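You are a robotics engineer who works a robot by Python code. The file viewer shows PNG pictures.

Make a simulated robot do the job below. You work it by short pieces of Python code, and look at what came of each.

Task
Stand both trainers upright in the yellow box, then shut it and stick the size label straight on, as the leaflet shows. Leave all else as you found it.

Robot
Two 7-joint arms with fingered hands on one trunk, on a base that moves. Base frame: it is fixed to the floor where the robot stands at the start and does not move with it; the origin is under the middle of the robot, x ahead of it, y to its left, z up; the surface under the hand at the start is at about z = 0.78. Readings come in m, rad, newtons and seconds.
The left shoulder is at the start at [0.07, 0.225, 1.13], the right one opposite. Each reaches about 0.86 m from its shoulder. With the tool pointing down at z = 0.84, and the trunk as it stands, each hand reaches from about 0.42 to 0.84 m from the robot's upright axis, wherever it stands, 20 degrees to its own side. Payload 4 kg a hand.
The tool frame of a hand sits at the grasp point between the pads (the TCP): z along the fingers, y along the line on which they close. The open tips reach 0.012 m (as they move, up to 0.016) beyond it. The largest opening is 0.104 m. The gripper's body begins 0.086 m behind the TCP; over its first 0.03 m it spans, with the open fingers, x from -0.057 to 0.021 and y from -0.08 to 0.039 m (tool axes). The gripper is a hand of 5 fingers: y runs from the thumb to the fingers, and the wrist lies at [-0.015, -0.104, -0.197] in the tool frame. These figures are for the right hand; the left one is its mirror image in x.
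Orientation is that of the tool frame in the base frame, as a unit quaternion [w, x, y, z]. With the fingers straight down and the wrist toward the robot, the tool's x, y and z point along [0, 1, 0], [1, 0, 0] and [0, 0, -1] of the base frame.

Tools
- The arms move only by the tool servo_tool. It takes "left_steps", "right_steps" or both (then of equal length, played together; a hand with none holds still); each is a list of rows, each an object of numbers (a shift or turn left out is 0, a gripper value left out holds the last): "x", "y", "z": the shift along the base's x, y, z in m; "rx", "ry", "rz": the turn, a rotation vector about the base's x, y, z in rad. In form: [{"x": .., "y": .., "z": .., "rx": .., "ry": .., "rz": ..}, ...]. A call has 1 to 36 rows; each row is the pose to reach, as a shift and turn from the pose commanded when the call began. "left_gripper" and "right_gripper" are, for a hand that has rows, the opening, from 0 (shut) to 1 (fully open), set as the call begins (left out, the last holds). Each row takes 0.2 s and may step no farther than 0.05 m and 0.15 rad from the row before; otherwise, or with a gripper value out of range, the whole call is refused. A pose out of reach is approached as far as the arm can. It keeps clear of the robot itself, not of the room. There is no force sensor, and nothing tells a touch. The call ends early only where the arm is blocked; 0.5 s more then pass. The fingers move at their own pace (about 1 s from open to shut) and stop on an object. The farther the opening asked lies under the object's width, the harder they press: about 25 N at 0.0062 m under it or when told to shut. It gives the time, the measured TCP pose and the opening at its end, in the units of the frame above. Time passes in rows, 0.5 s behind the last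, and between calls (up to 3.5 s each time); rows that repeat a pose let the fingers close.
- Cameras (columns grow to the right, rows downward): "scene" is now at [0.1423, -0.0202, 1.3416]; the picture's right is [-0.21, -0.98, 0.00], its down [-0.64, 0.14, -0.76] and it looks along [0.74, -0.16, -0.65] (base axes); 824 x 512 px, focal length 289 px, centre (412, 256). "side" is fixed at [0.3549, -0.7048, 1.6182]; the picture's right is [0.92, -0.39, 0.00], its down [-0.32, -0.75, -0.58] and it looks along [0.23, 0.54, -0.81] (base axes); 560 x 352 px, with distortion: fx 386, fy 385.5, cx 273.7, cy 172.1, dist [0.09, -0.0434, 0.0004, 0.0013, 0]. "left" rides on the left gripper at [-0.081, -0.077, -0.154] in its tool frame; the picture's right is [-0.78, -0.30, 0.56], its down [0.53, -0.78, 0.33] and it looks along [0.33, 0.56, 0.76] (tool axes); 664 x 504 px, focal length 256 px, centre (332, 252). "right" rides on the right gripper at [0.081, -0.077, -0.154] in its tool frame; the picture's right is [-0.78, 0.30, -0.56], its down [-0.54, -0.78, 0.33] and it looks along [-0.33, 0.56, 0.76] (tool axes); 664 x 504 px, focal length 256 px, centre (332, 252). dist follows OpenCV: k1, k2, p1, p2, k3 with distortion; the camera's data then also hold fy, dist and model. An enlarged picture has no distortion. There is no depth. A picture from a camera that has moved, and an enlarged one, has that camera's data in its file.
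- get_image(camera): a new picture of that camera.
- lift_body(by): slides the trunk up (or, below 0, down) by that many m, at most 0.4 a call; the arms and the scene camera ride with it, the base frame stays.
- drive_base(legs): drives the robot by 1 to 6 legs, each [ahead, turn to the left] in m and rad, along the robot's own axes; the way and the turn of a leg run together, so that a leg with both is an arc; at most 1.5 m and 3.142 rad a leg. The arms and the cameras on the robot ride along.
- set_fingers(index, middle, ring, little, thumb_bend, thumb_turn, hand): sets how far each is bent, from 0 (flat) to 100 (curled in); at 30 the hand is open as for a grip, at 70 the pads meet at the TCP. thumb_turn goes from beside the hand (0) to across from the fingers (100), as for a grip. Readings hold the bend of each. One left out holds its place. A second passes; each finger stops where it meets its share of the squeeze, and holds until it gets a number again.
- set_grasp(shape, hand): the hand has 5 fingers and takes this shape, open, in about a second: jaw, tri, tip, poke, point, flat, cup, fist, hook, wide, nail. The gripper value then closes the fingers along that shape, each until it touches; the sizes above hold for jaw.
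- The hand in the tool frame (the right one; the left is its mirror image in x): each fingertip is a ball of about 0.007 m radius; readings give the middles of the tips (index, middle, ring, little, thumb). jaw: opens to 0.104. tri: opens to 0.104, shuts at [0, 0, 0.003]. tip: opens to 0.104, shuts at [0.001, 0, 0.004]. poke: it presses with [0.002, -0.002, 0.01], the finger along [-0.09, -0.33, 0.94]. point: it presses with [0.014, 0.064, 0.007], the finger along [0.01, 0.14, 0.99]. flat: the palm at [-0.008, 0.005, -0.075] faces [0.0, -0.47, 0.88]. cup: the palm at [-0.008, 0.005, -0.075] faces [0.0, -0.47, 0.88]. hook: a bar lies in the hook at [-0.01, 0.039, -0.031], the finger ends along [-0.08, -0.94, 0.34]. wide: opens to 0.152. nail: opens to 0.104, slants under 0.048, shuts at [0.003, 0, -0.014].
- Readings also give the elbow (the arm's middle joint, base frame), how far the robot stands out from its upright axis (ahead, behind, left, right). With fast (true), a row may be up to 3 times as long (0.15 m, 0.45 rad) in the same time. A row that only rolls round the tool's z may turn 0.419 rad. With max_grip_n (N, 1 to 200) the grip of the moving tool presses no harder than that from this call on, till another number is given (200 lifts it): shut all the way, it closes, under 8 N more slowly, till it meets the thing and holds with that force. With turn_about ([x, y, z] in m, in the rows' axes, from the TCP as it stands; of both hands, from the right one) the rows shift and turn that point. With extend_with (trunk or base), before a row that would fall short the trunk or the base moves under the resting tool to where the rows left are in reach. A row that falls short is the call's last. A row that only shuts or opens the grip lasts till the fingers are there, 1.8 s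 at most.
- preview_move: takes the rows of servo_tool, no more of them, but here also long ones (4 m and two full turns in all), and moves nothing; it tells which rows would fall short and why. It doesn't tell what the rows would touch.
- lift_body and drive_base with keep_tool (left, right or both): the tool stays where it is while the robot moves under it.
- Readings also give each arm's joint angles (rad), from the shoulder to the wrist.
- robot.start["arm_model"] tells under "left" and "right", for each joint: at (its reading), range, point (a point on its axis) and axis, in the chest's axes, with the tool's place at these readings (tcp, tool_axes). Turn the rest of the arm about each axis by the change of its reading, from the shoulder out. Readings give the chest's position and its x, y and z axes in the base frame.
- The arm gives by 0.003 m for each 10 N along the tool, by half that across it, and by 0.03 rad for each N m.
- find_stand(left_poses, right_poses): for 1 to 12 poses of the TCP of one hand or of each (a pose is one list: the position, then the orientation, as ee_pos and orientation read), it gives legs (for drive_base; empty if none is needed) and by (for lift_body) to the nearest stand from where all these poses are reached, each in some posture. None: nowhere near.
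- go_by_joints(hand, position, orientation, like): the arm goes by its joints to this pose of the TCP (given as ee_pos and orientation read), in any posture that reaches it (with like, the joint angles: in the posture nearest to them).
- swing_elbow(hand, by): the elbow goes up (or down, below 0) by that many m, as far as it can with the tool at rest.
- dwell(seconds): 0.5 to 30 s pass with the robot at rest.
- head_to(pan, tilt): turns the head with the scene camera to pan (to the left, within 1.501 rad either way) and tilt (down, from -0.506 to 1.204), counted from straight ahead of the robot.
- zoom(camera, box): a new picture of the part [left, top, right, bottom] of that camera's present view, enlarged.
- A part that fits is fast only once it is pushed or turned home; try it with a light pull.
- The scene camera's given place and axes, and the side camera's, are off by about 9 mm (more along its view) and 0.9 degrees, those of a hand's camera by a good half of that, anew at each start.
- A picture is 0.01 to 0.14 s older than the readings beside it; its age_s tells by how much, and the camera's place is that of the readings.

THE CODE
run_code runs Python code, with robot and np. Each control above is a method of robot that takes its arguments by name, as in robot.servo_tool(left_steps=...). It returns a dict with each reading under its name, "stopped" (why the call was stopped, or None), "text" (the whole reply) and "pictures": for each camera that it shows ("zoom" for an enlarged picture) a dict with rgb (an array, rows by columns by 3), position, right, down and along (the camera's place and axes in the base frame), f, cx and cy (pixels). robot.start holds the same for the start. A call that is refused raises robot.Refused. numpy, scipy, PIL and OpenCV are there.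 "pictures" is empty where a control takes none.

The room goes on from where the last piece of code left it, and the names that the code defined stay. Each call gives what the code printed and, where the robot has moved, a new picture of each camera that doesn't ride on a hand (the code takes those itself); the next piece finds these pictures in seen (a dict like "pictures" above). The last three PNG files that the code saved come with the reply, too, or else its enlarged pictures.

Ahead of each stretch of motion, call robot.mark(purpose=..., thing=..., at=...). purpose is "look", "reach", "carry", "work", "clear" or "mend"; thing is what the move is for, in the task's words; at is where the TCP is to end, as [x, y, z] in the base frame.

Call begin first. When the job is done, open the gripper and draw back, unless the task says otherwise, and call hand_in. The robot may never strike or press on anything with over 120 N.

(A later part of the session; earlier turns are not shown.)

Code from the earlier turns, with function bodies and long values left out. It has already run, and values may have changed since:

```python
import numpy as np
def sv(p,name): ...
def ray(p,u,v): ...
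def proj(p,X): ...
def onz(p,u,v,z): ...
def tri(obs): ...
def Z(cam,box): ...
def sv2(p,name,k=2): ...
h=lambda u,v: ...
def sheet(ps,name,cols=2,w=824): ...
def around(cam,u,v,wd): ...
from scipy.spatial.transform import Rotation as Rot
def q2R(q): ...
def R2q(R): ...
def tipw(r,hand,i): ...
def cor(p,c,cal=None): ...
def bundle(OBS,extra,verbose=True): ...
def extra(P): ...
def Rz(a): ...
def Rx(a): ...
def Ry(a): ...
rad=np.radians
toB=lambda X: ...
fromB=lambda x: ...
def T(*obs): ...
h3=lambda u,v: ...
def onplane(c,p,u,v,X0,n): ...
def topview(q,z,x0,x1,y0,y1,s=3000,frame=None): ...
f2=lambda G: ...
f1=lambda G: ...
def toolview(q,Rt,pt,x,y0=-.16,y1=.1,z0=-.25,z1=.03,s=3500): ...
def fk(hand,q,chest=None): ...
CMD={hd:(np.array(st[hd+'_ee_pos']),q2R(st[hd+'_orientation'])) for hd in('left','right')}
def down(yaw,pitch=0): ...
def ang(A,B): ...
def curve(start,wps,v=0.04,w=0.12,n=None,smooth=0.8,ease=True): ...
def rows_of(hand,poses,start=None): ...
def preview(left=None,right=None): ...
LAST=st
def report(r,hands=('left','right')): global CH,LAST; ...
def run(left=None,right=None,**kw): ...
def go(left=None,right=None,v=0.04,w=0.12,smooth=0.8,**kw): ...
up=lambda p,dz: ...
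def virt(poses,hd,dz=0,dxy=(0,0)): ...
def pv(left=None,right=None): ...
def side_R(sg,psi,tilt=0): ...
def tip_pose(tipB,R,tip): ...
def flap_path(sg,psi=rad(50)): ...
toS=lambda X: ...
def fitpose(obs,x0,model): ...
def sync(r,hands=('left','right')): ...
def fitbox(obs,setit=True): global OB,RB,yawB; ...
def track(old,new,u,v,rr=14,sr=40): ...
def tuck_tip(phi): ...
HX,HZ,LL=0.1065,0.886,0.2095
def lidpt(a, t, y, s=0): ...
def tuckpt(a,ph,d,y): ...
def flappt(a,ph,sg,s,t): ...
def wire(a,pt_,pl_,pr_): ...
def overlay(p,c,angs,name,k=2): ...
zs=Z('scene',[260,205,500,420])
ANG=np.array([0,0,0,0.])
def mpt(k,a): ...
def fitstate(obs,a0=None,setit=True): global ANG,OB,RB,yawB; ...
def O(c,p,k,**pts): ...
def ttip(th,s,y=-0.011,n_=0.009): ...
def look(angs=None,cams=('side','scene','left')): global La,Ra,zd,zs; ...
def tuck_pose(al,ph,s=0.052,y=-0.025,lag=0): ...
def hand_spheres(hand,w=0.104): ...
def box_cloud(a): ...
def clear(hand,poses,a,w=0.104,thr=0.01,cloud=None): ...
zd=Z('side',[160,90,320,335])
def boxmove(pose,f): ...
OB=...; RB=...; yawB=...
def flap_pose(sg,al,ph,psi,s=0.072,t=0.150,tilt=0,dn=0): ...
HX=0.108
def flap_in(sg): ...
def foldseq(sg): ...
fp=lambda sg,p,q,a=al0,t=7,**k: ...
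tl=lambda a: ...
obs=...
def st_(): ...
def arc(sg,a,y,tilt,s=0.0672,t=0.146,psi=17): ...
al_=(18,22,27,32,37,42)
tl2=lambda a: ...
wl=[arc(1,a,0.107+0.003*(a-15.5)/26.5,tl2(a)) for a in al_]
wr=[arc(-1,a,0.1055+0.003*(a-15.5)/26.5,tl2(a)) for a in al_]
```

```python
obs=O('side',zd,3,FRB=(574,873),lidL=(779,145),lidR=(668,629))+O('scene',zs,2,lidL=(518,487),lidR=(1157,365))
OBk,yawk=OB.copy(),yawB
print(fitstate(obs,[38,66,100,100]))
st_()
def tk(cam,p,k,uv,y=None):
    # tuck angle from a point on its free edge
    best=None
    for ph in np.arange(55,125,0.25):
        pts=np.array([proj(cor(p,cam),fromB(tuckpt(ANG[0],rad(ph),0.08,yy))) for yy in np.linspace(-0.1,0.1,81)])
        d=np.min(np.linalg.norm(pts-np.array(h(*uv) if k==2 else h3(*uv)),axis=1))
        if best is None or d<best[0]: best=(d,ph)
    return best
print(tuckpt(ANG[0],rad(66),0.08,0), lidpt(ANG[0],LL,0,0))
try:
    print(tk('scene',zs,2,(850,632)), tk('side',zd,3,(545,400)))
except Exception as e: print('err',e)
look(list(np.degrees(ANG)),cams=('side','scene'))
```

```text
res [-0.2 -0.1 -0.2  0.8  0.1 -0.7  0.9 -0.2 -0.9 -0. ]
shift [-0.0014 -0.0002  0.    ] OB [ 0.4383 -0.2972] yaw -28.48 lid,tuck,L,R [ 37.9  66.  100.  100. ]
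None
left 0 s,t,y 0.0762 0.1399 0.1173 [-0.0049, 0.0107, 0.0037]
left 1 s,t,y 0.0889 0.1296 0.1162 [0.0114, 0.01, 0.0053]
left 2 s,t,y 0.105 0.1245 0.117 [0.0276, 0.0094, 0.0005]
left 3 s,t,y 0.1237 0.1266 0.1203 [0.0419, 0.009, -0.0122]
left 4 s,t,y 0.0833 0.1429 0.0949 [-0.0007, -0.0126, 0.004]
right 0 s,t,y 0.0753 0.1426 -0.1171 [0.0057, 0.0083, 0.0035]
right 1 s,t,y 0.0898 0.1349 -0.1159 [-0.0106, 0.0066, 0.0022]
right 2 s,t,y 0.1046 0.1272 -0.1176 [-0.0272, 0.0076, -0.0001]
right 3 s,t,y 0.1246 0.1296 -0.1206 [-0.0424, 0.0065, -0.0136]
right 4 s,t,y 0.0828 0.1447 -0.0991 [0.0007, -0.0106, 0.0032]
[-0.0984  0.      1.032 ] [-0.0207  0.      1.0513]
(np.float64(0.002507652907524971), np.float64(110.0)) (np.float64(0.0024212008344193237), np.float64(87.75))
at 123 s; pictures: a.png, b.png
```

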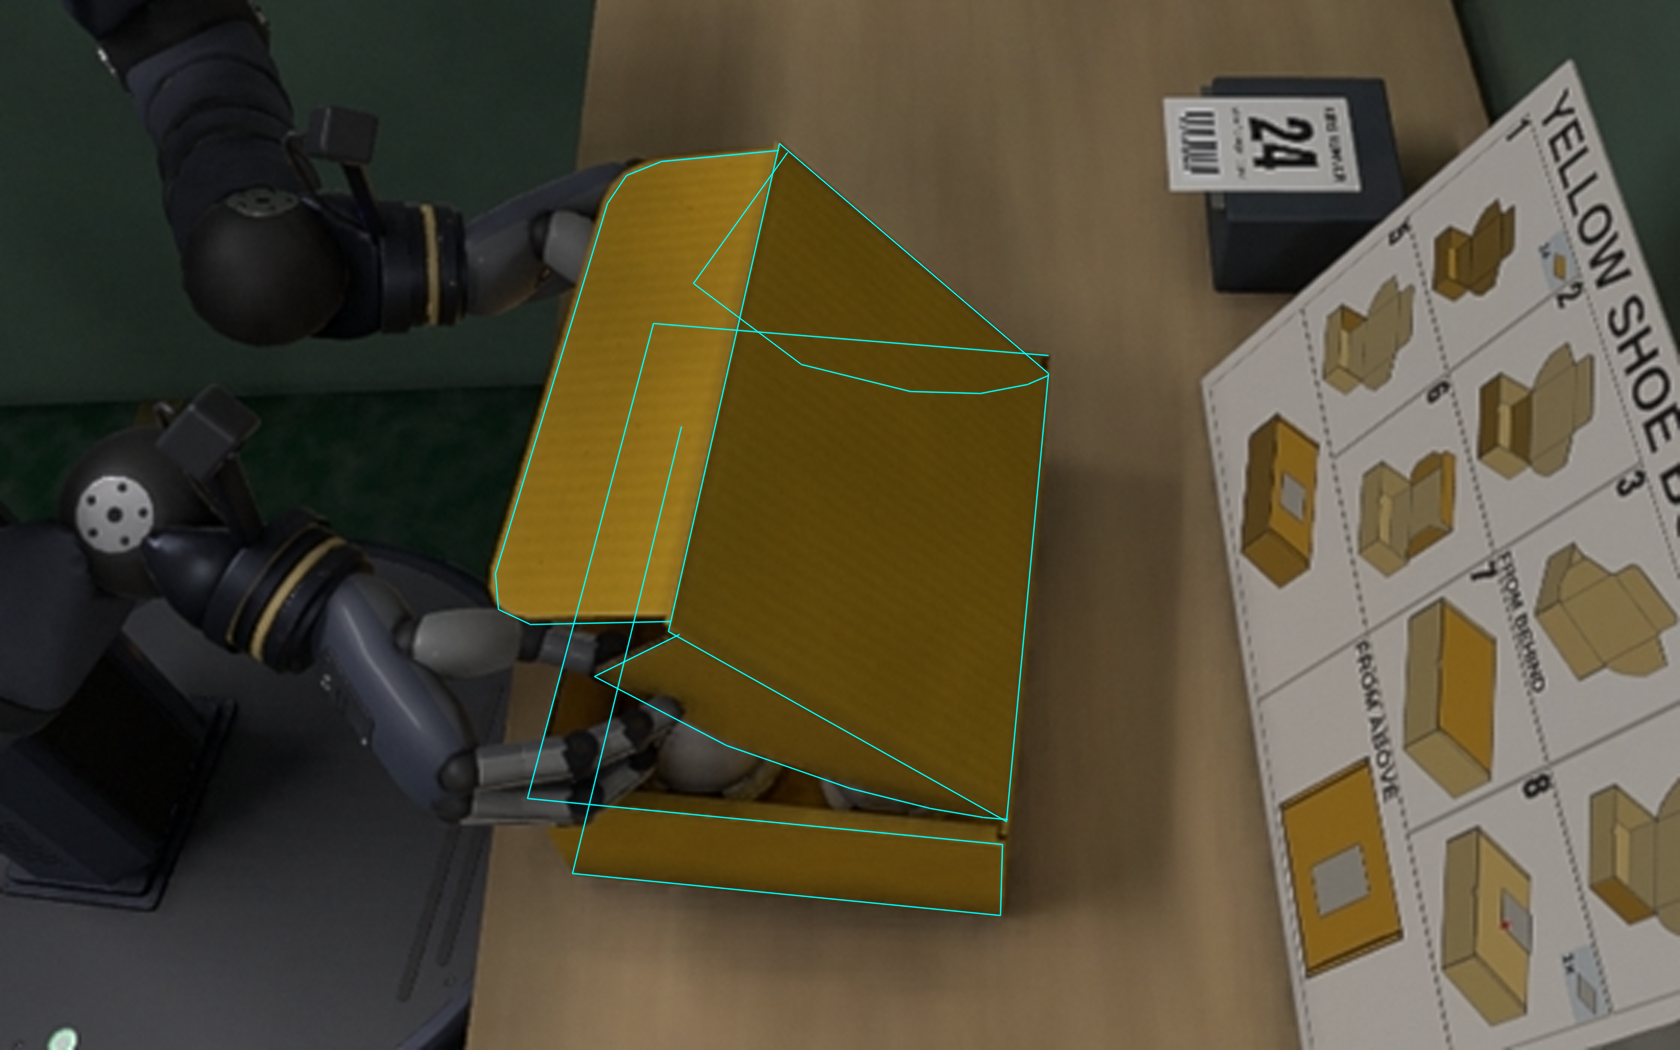

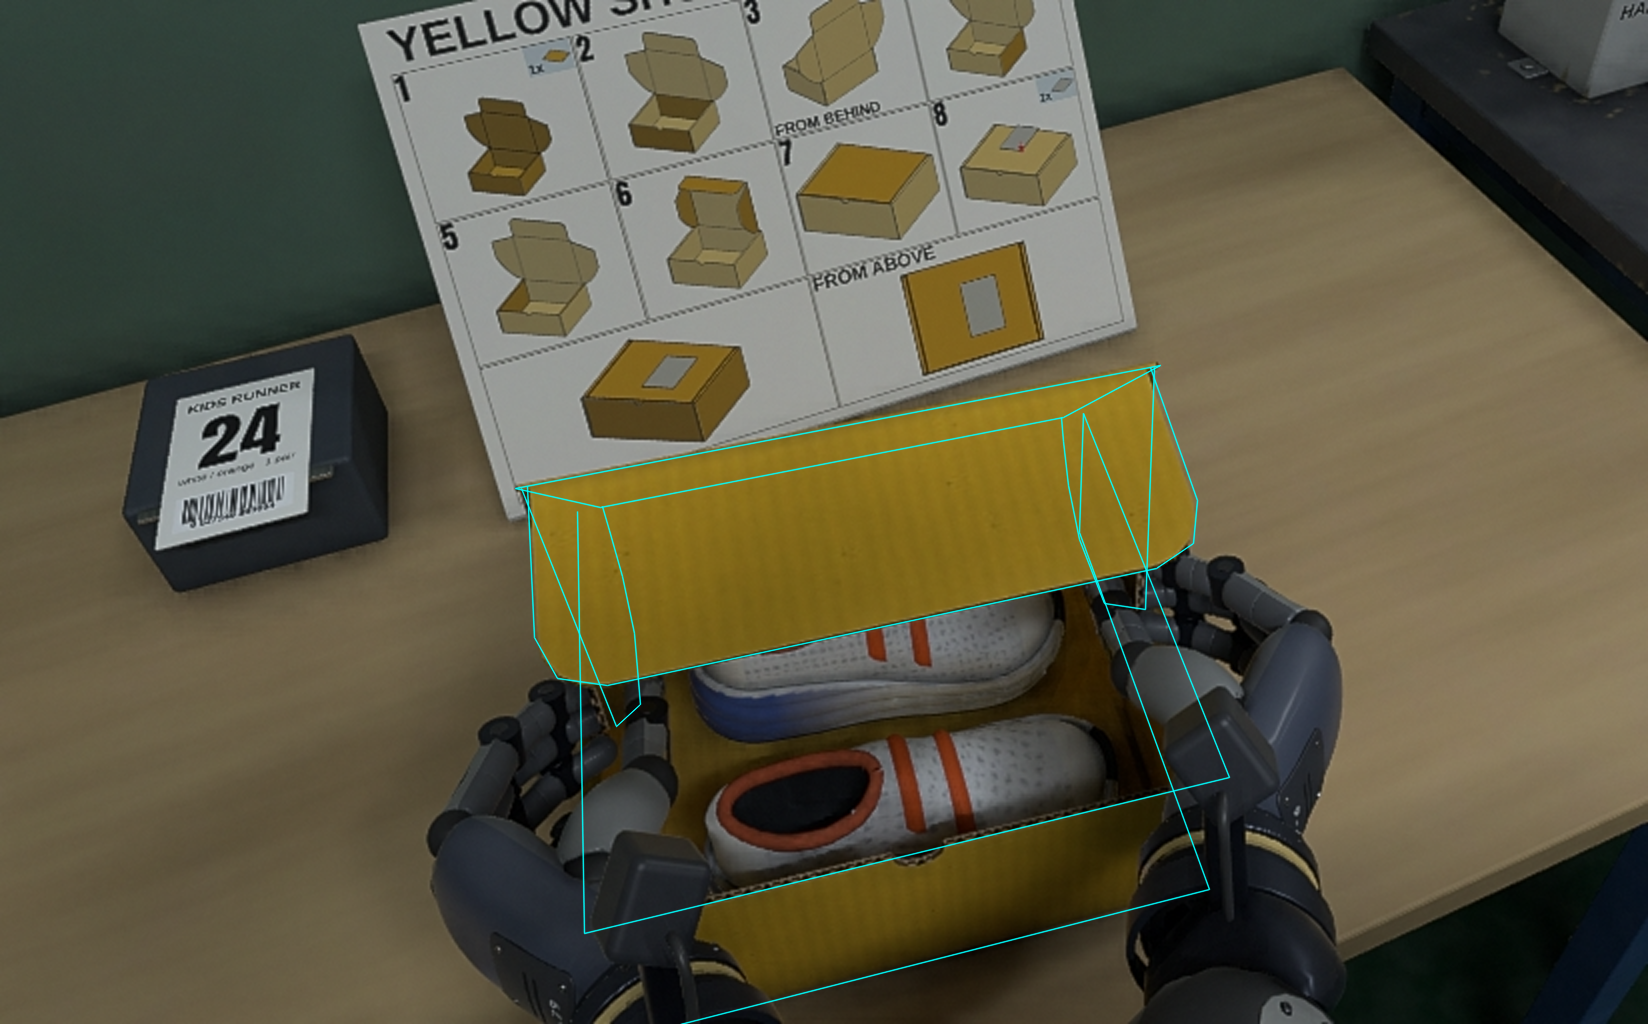

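```python
print(down(0,rad(20)))
def ridge(a,ph,d=0.035,s=0.048,y=0.0,r=0.0085):
    a=rad(a);ph=rad(ph)
    C=np.array([HX-LL*np.sin(a),HZ+LL*np.cos(a)])
    F=C+d*np.array([np.sin(a),-np.cos(a)])+r*np.array([np.cos(a),np.sin(a)])
    b=a+ph
    Th=C+s*np.array([-np.sin(b),np.cos(b)])+r*np.array([np.cos(b),np.sin(b)])
    v=F-Th; L=np.linalg.norm(v); p=np.arctan2(v[1],v[0])
    R=RB@down(0,p); m=(F+Th)/2
    zt=np.array([np.sin(p),-np.cos(p)])
    g=(L-0.015)/0.104
    dz=0.0035+0.004*np.sin(np.pi*min(g,1))   # tips lie a little beyond the TCP
    m=m-dz*zt
    return (fromB(np.array([m[0],y,m[1]])),R),g,np.degrees(p)
for a,ph in ((38,80),(50,92),(60,103),(70,108),(76,108)):
    (p,R),g,pt_=ridge(a,ph); print(a,ph,toB(p),round(g,3),round(pt_,1))
G0,g0,_=ridge(38,80)
pR,RR_=CMD['right']; b=toB(pR)
def mix(Ra_,Rb_,f): return Rot.from_rotvec(f*Rot.from_matrix(Rb_@Ra_.T).as_rotvec()).as_matrix()@Ra_
print(np.degrees(ang(RR_,G0[1])))
wr=[(fromB(b+[0,-0.014,0]),RR_),(fromB(b+[-0.035,-0.018,0.003]),RR_),(fromB(b+[-0.05,-0.06,0.012]),mix(RR_,G0[1],0.05)),
    (fromB([-0.07,-0.20,1.03]),mix(RR_,G0[1],0.3)),(fromB([-0.03,-0.16,1.10]),mix(RR_,G0[1],0.65)),(fromB([-0.025,-0.06,1.10]),mix(RR_,G0[1],0.92)),(G0[0]+[0,0,0.03],G0[1]),G0]
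print(pv(None,wr)['text'][:900])
rows=curve(CMD['right'],wr,v=0.035,w=0.12)
print(len(rows))
clear('right',rows[::2],np.radians([38,66,100,90]),w=0.06,thr=0.02)
```

```text
[[ 0.      0.9397  0.342 ]
 [ 1.      0.      0.    ]
 [ 0.      0.342  -0.9397]]
38 80 [-0.0293 -0.      1.0397] 0.577 -5.6
50 92 [-0.0562 -0.      1.0036] 0.534 13.6
60 103 [-0.071   0.      0.9704] 0.488 30.4
70 108 [-0.0812 -0.      0.9372] 0.466 43.5
76 108 [-0.0855  0.      0.9172] 0.466 49.5
104.71527271763523
    right hand would fall short: row 4, 5, 6, 7 (row 4: joint 4 at its end (1 is at the shoulder); short by 0.048 m and 0.262 rad; another posture of the arm reaches the last pose; with extend_with the robot looks for a place from which the rows are in reach)
right hand would fall short: row 4, 5, 6, 7 (row 4: joint 4 at its end (1 is at the shoulder); short by 0.048 m and 0.262 rad; another posture of the arm reaches the last pose; with extend_with the robot looks for a place from which the rows are in reach)
right fingertips at the last pose, as now bent (base frame): [[0.422, -0.282, 1.035], [0.413, -0.297, 1.037], [0.406, -0.311, 1.039], [0.4, -0.325, 1.052], [0.402, -0.278, 1.038]]
21
0 [-0.047 -0.115  0.946] ['flapR-middle 18']
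1 [-0.089 -0.149  0.954] ['flapR-thumb 20']
10 [-0.029  0.     1.04 ] ['lid-middle -0', 'tuck-thumb -9']
at 123 s; pictures: scene, side
```

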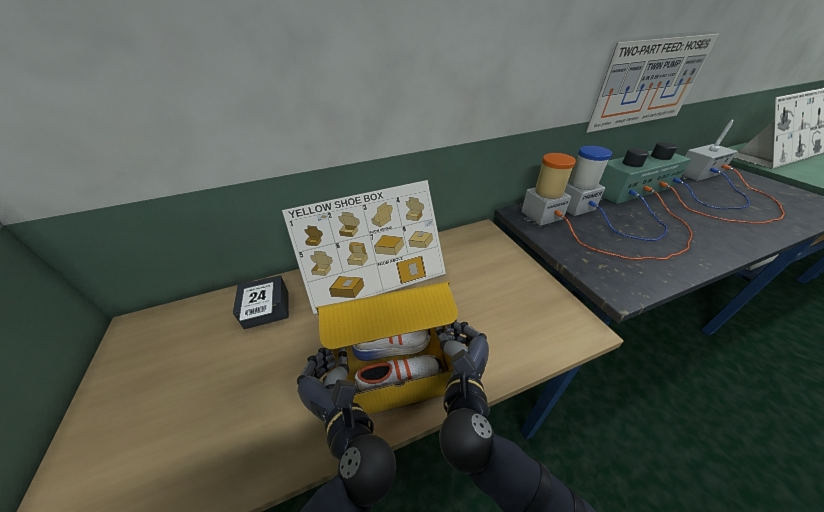

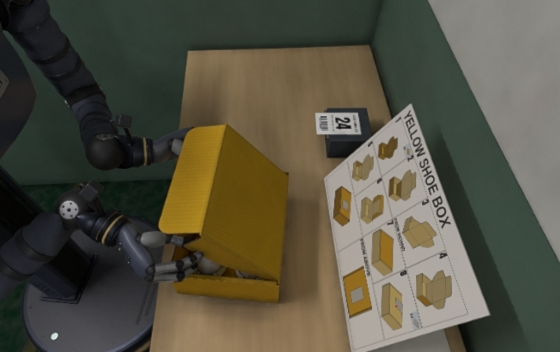

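```python
def shoulder(sg):
    c=np.array(LAST['chest position']); A=np.array(LAST['chest axes'])
    return c+0.07*A[0]+sg*0.225*A[1]
print(toB(shoulder(-1)),toB(shoulder(1)))
def wd(rows,sg=-1): return [round(float(np.linalg.norm(p+R@np.array([sg*0.015,-0.104,-0.197])-shoulder(sg))),3) for p,R in rows]
print(wd([CMD['right']]+wr))
def W(x,y,z,f): return (fromB([x,y,z]),mix(RR_,G0[1],f))
wr=[(fromB(b+[0,-0.014,0]),RR_),(fromB(b+[-0.03,-0.018,0.002]),RR_),W(-0.085,-0.165,0.955,0.05),
    W(-0.03,-0.21,0.99,0.25),W(0.0,-0.19,1.05,0.55),W(-0.005,-0.11,1.095,0.85),W(-0.025,-0.03,1.09,0.98),(G0[0]+[0,0,0.02],G0[1]),G0]
rows=curve(CMD['right'],wr,v=0.035,w=0.12)
print(len(rows),wd(rows))
print(pv(None,rows)['text'][:500])
clear('right',rows,np.radians([38,66,100,90]),w=0.06,thr=0.025)
```

```text
[-0.4617 -0.1734  1.2313] [-0.4531  0.2765  1.2313]
[0.326, 0.322, 0.297, 0.265, 0.22, 0.284, 0.355, 0.385, 0.383]
21 [0.323, 0.304, 0.281, 0.27, 0.268, 0.272, 0.275, 0.276, 0.28, 0.288, 0.298, 0.305, 0.313, 0.324, 0.336, 0.35, 0.359, 0.371, 0.38, 0.383, 0.383]
    every row is in reach
every row is in reach
right fingertips at the last pose, as now bent (base frame): [[0.422, -0.282, 1.035], [0.413, -0.297, 1.037], [0.406, -0.311, 1.039], [0.4, -0.325, 1.052], [0.402, -0.278, 1.038]]
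0 [-0.047 -0.115  0.946] ['flapR-middle 18', 'wallR-little 22']
1 [-0.069 -0.128  0.948] ['flapR-thumb 23']
2 [-0.082 -0.154  0.953] ['flapR-thumb 12']
3 [-0.073 -0.175  0.963] ['flapR-thumb 13']
4 [-0.056 -0.189  0.974] ['flapR-thumb 23']
12 [-0.002 -0.159  1.067] ['lid-thumb 18', 'tuck-thumb 19', 'flapR-thumb 22']
13 [-0.003 -0.142  1.077] ['lid-thumb 20', 'tuck-thumb 17']
14 [-0.004 -0.125  1.087] ['tuck-thumb 25']
18 [-0.027 -0.014  1.074] ['lid-middle 22', 'tuck-thumb 23']
19 [-0.029 -0.     1.048] ['lid-middle 4', 'tuck-thumb -2']
20 [-0.029  0.     1.04 ] ['lid-middle -0', 'tuck-thumb -9']
at 123 s; pictures: scene, side
```

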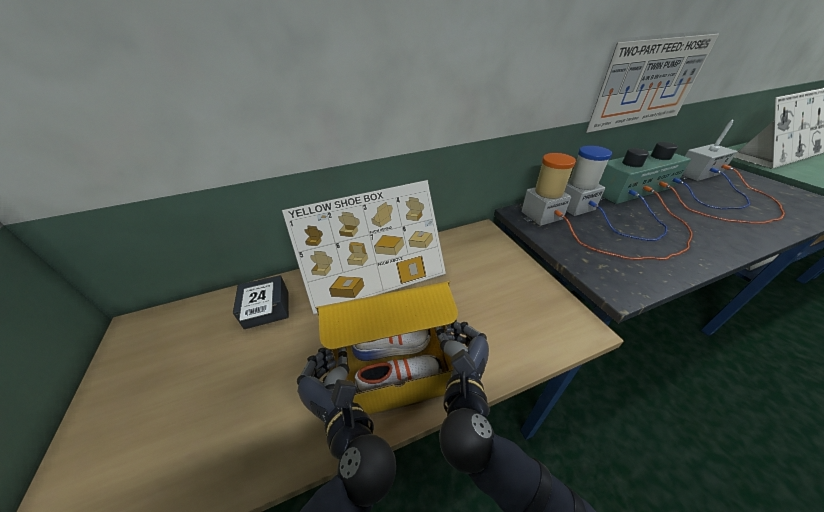

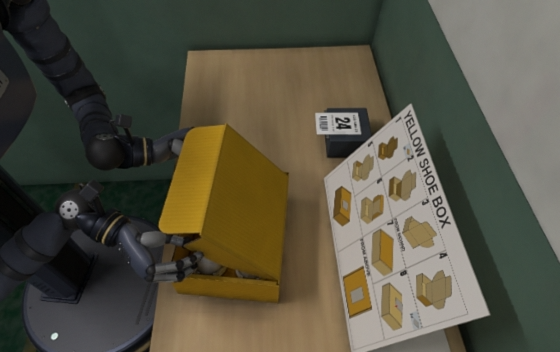

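```python
cont=[ridge(a,ph)[0] for a,ph in ((50,92),(60,103),(70,108),(76,108))]
print(pv(None,wr+cont)['text'][:300]); print(wd(cont))
pL,RL_=CMD['left']; ey=RB[:,1]
L_=[(pL+ey*d,RL_) for d in (0,0,0.002,0.006,0.010,0.0105)]
R_=[(pR-ey*d,RR_) for d in (0,0,0.002,0.006,0.010,0.011)]
robot.mark(purpose='work',thing='side flaps of the yellow box',at=[float(v) for v in L_[-1][0]])
r=run(left=L_,right=R_,left_gripper=0.0,max_grip_n=10)
st_()
look([38,66,91,91],cams=('side','scene','left'))
```

```text
every row is in reach
every row is in reach
right fingertips at the last pose, as now bent (base frame): [[0.373, -0.256, 0.921], [0.363, -0.269, 0.922], [0.355, -0.283, 0.924], [0.338, -0.291, 0.931], [0.359, -0.255, 0.907]]
[0.309, 0.294, 0.322, 0.348]
t 124.8 stopped None chest [0.0001, 0.0006, 1.2313]
left [ 0.4555 -0.1683  0.9457] box [-0.0463  0.1215  0.9457] err mm [ 0.1  0.9 -0.5] ang 0.004 w 0.0029 q [0.019, 0.173, -0.878, 2.068, -1.072, -1.457, 2.601] elb [0.2083, 0.1886, 0.9046]
right [ 0.3414 -0.3804  0.9468] box [-0.0455 -0.1193  0.9468] err mm [ 0.3 -0.1  0.6] ang 0.006 w 0.007 q [-0.122, 0.349, -0.625, 2.217, -0.897, -1.241, 2.552] elb [-0.1187, -0.3057, 0.9154]
left 0 s,t,y 0.0769 0.1407 0.1298 [-0.0061, 0.0095, 0.003]
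left 1 s,t,y 0.0917 0.1294 0.1288 [0.0125, 0.0089, 0.0043]
left 2 s,t,y 0.1077 0.1256 0.1253 [0.0279, 0.0038, -0.0003]
left 3 s,t,y 0.1261 0.1263 0.1318 [0.0427, 0.0069, -0.0126]
left 4 s,t,y 0.0844 0.1418 0.1151 [-0.0005, -0.006, 0.0023]
right 0 s,t,y 0.0758 0.14 -0.1259 [0.0053, 0.0082, 0.0041]
right 1 s,t,y 0.0902 0.133 -0.125 [-0.0106, 0.0066, 0.0022]
right 2 s,t,y 0.105 0.1252 -0.1266 [-0.0272, 0.0076, -0.0001]
right 3 s,t,y 0.125 0.1277 -0.1296 [-0.0424, 0.0065, -0.0136]
right 4 s,t,y 0.0836 0.1428 -0.1094 [0.0004, -0.0096, 0.0026]
at 125 s; pictures: scene, side, a.png, b.png, c.png
```

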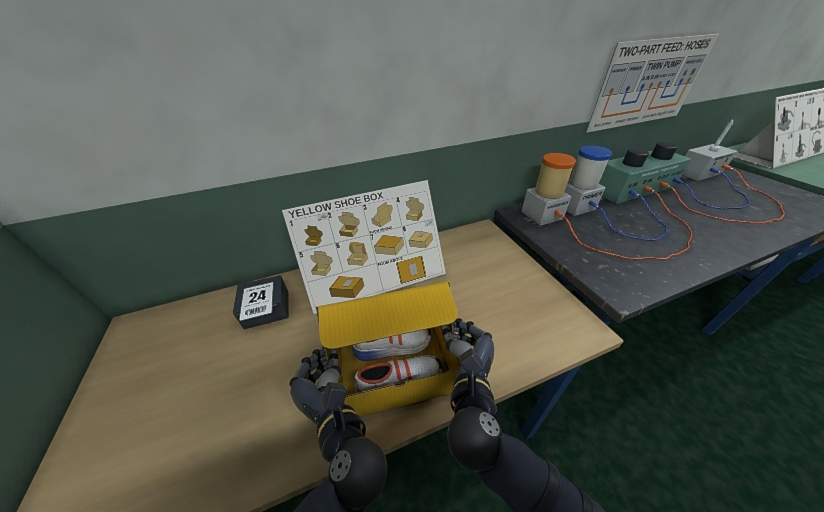

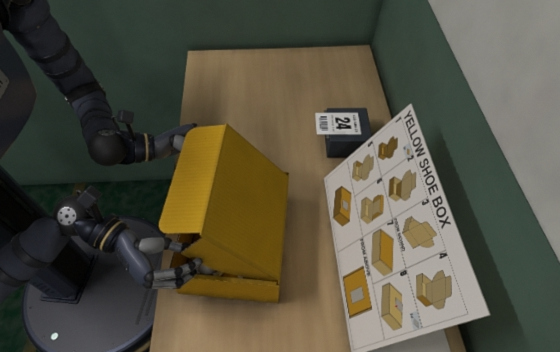

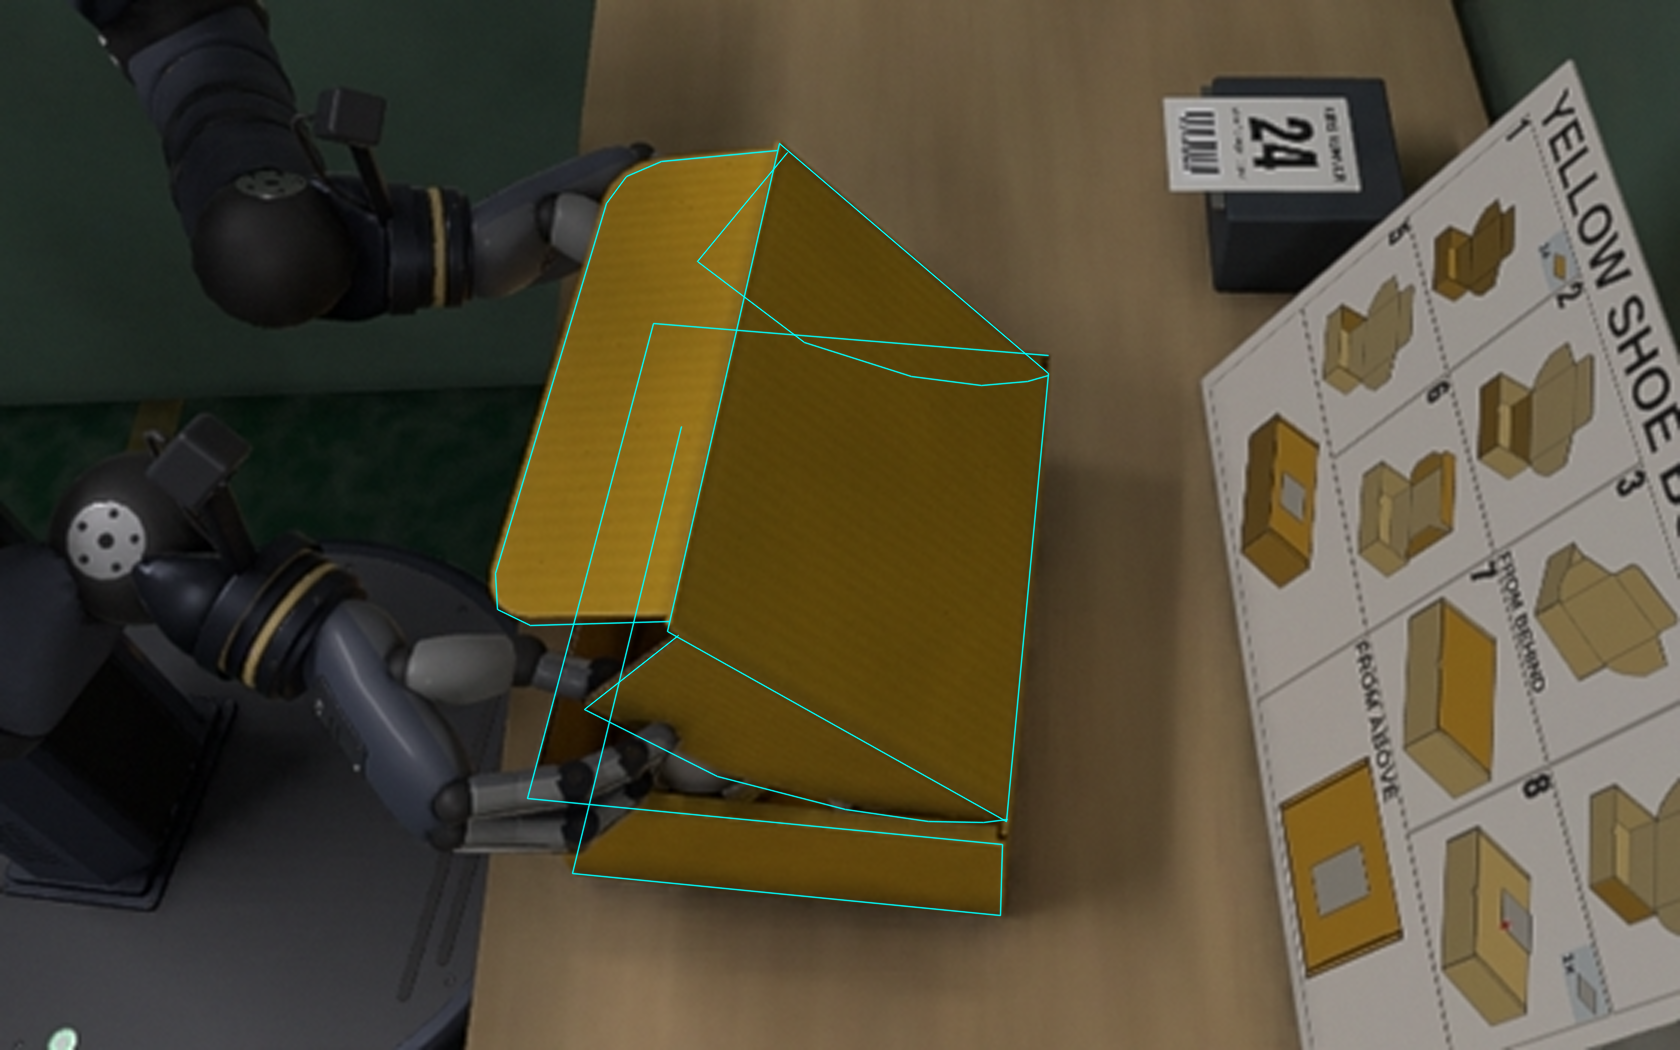

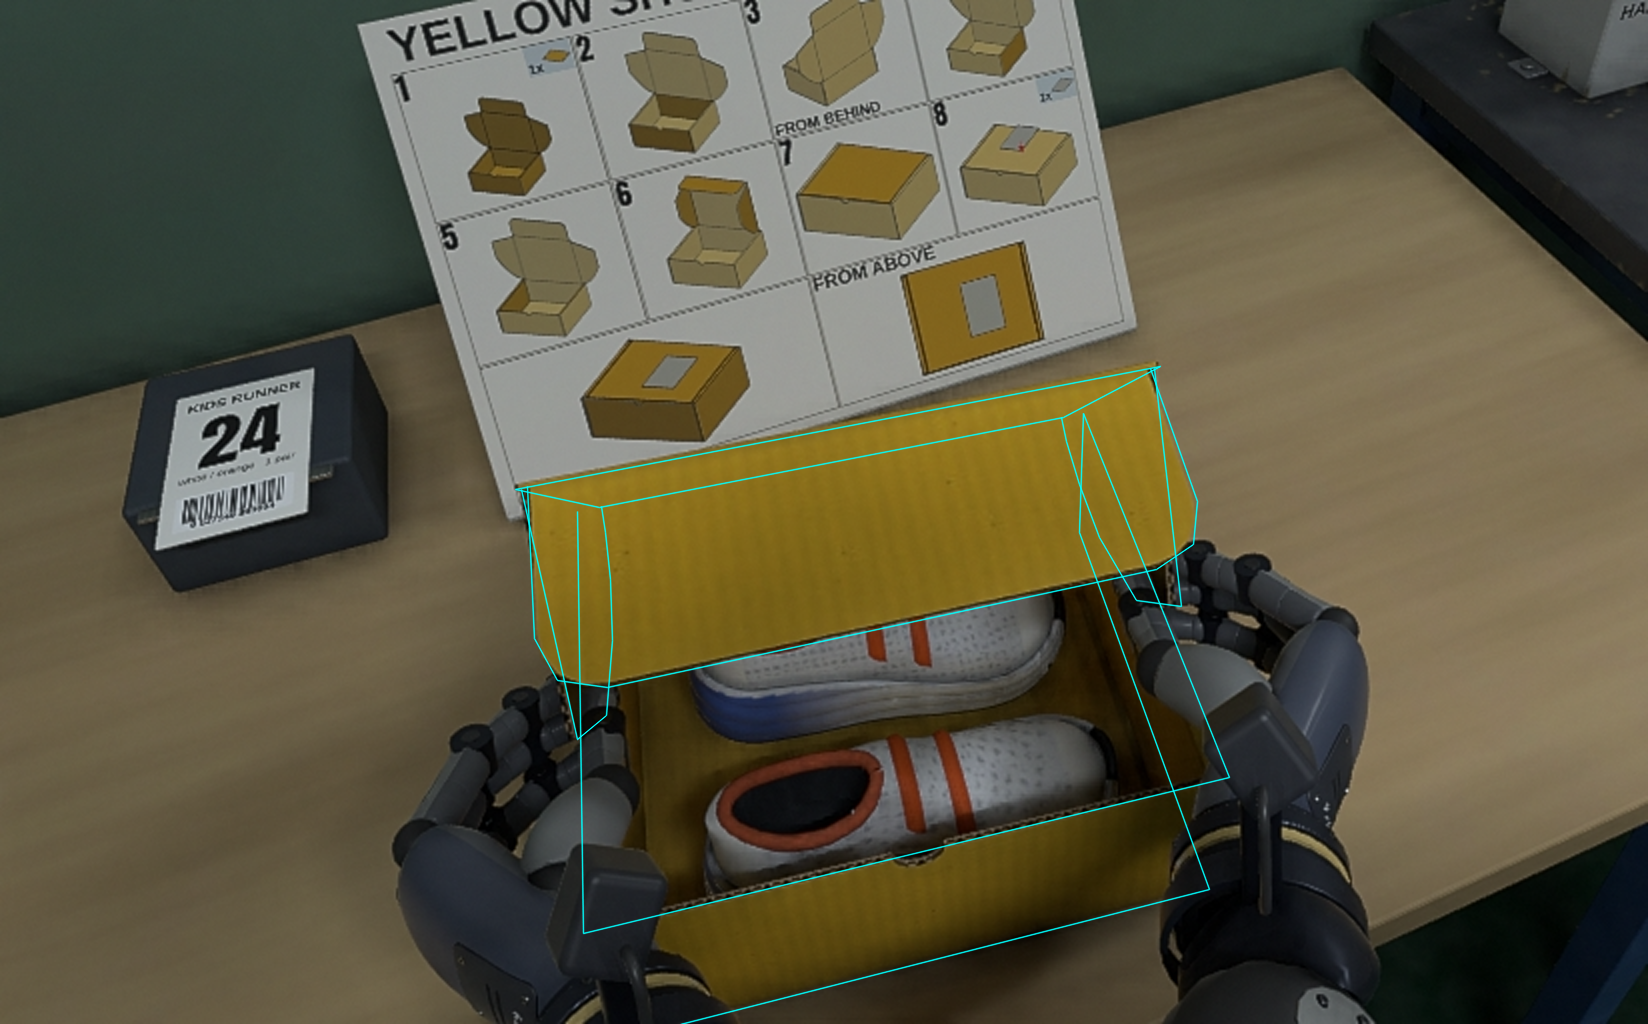

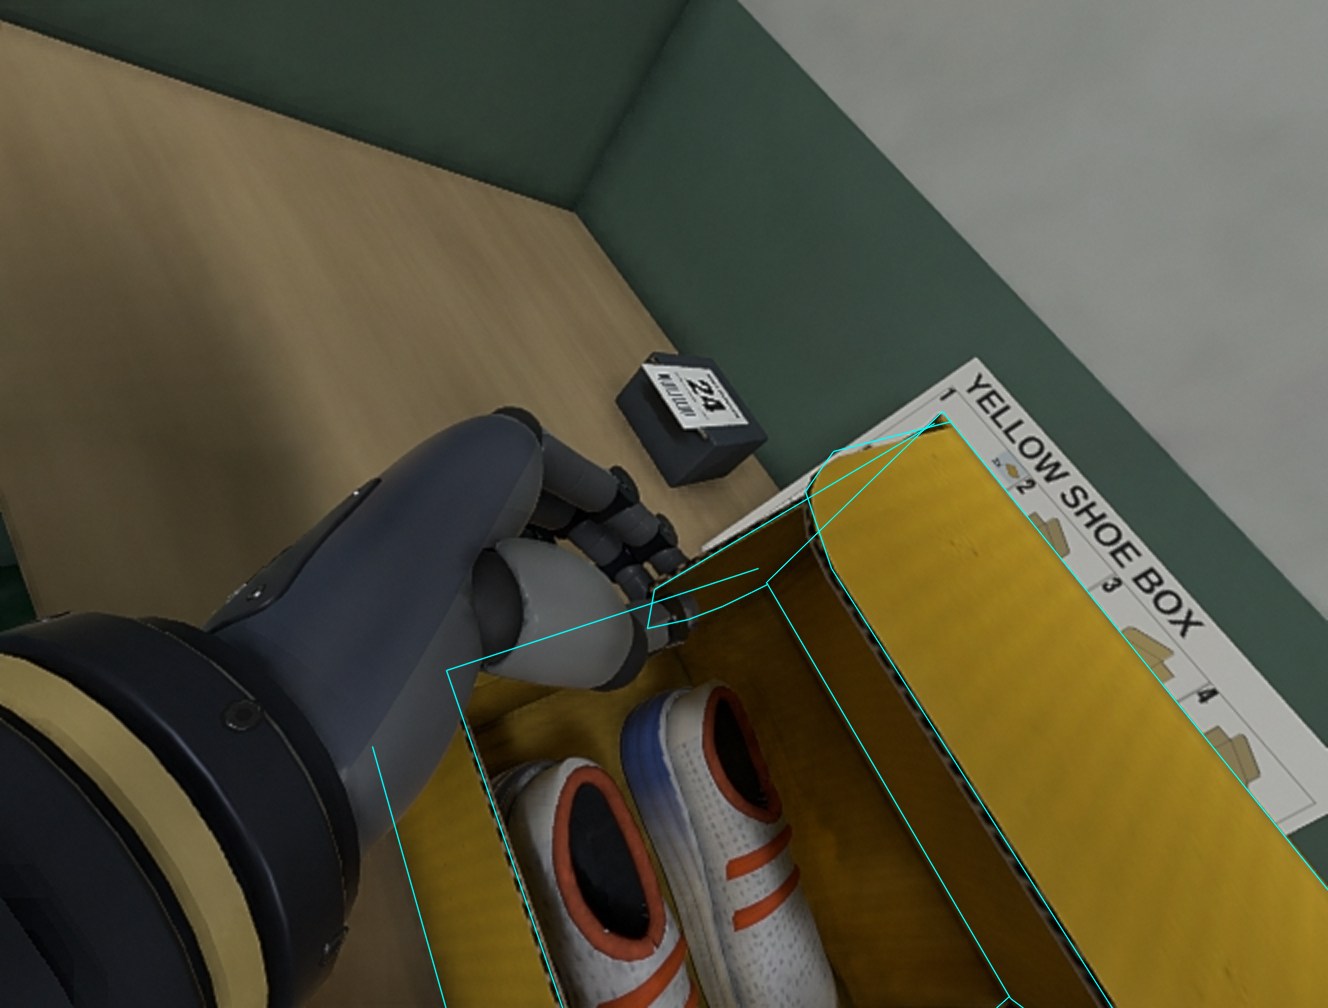

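```python
b=toB(CMD['right'][0])
wr=[(fromB(b+[-0.004,-0.003,0]),RR_),(fromB(b+[-0.03,-0.007,0.002]),RR_),W(-0.087,-0.165,0.955,0.05),
    W(-0.03,-0.21,0.99,0.25),W(0.0,-0.19,1.052,0.55),W(-0.005,-0.11,1.098,0.85),W(-0.025,-0.03,1.092,0.98),(G0[0]+[0,0,0.022],G0[1])]
robot.mark(purpose='reach',thing="front edge of the yellow box's lid",at=[float(v) for v in G0[0]])
r=go(right=wr,v=0.035,w=0.12,right_gripper=0.58,max_grip_n=22)
look([38,66,91,89],cams=('side','scene','right'))
print(LAST['right_fingertips'])
```

```text
t 129.0 stopped None chest [0.0003, 0.0008, 1.2314]
right [ 0.4145 -0.2847  1.0634] box [-0.0269 -0.0003  1.0634] err mm [ 2.  -1.4  1.7] ang 0.005 w 0.0603 q [1.339, 0.44, -1.189, 1.972, 0.922, -1.803, 1.295] elb [0.1511, -0.487, 1.1686]
[[0.0058, 0.0371, 0.0044], [-0.0118, 0.0367, 0.0036], [-0.0274, 0.0366, -0.0001], [-0.0421, 0.0397, -0.0127], [-0.0003, -0.0385, 0.0032]]
at 129 s; pictures: scene, side, a.png, b.png, c.png
```

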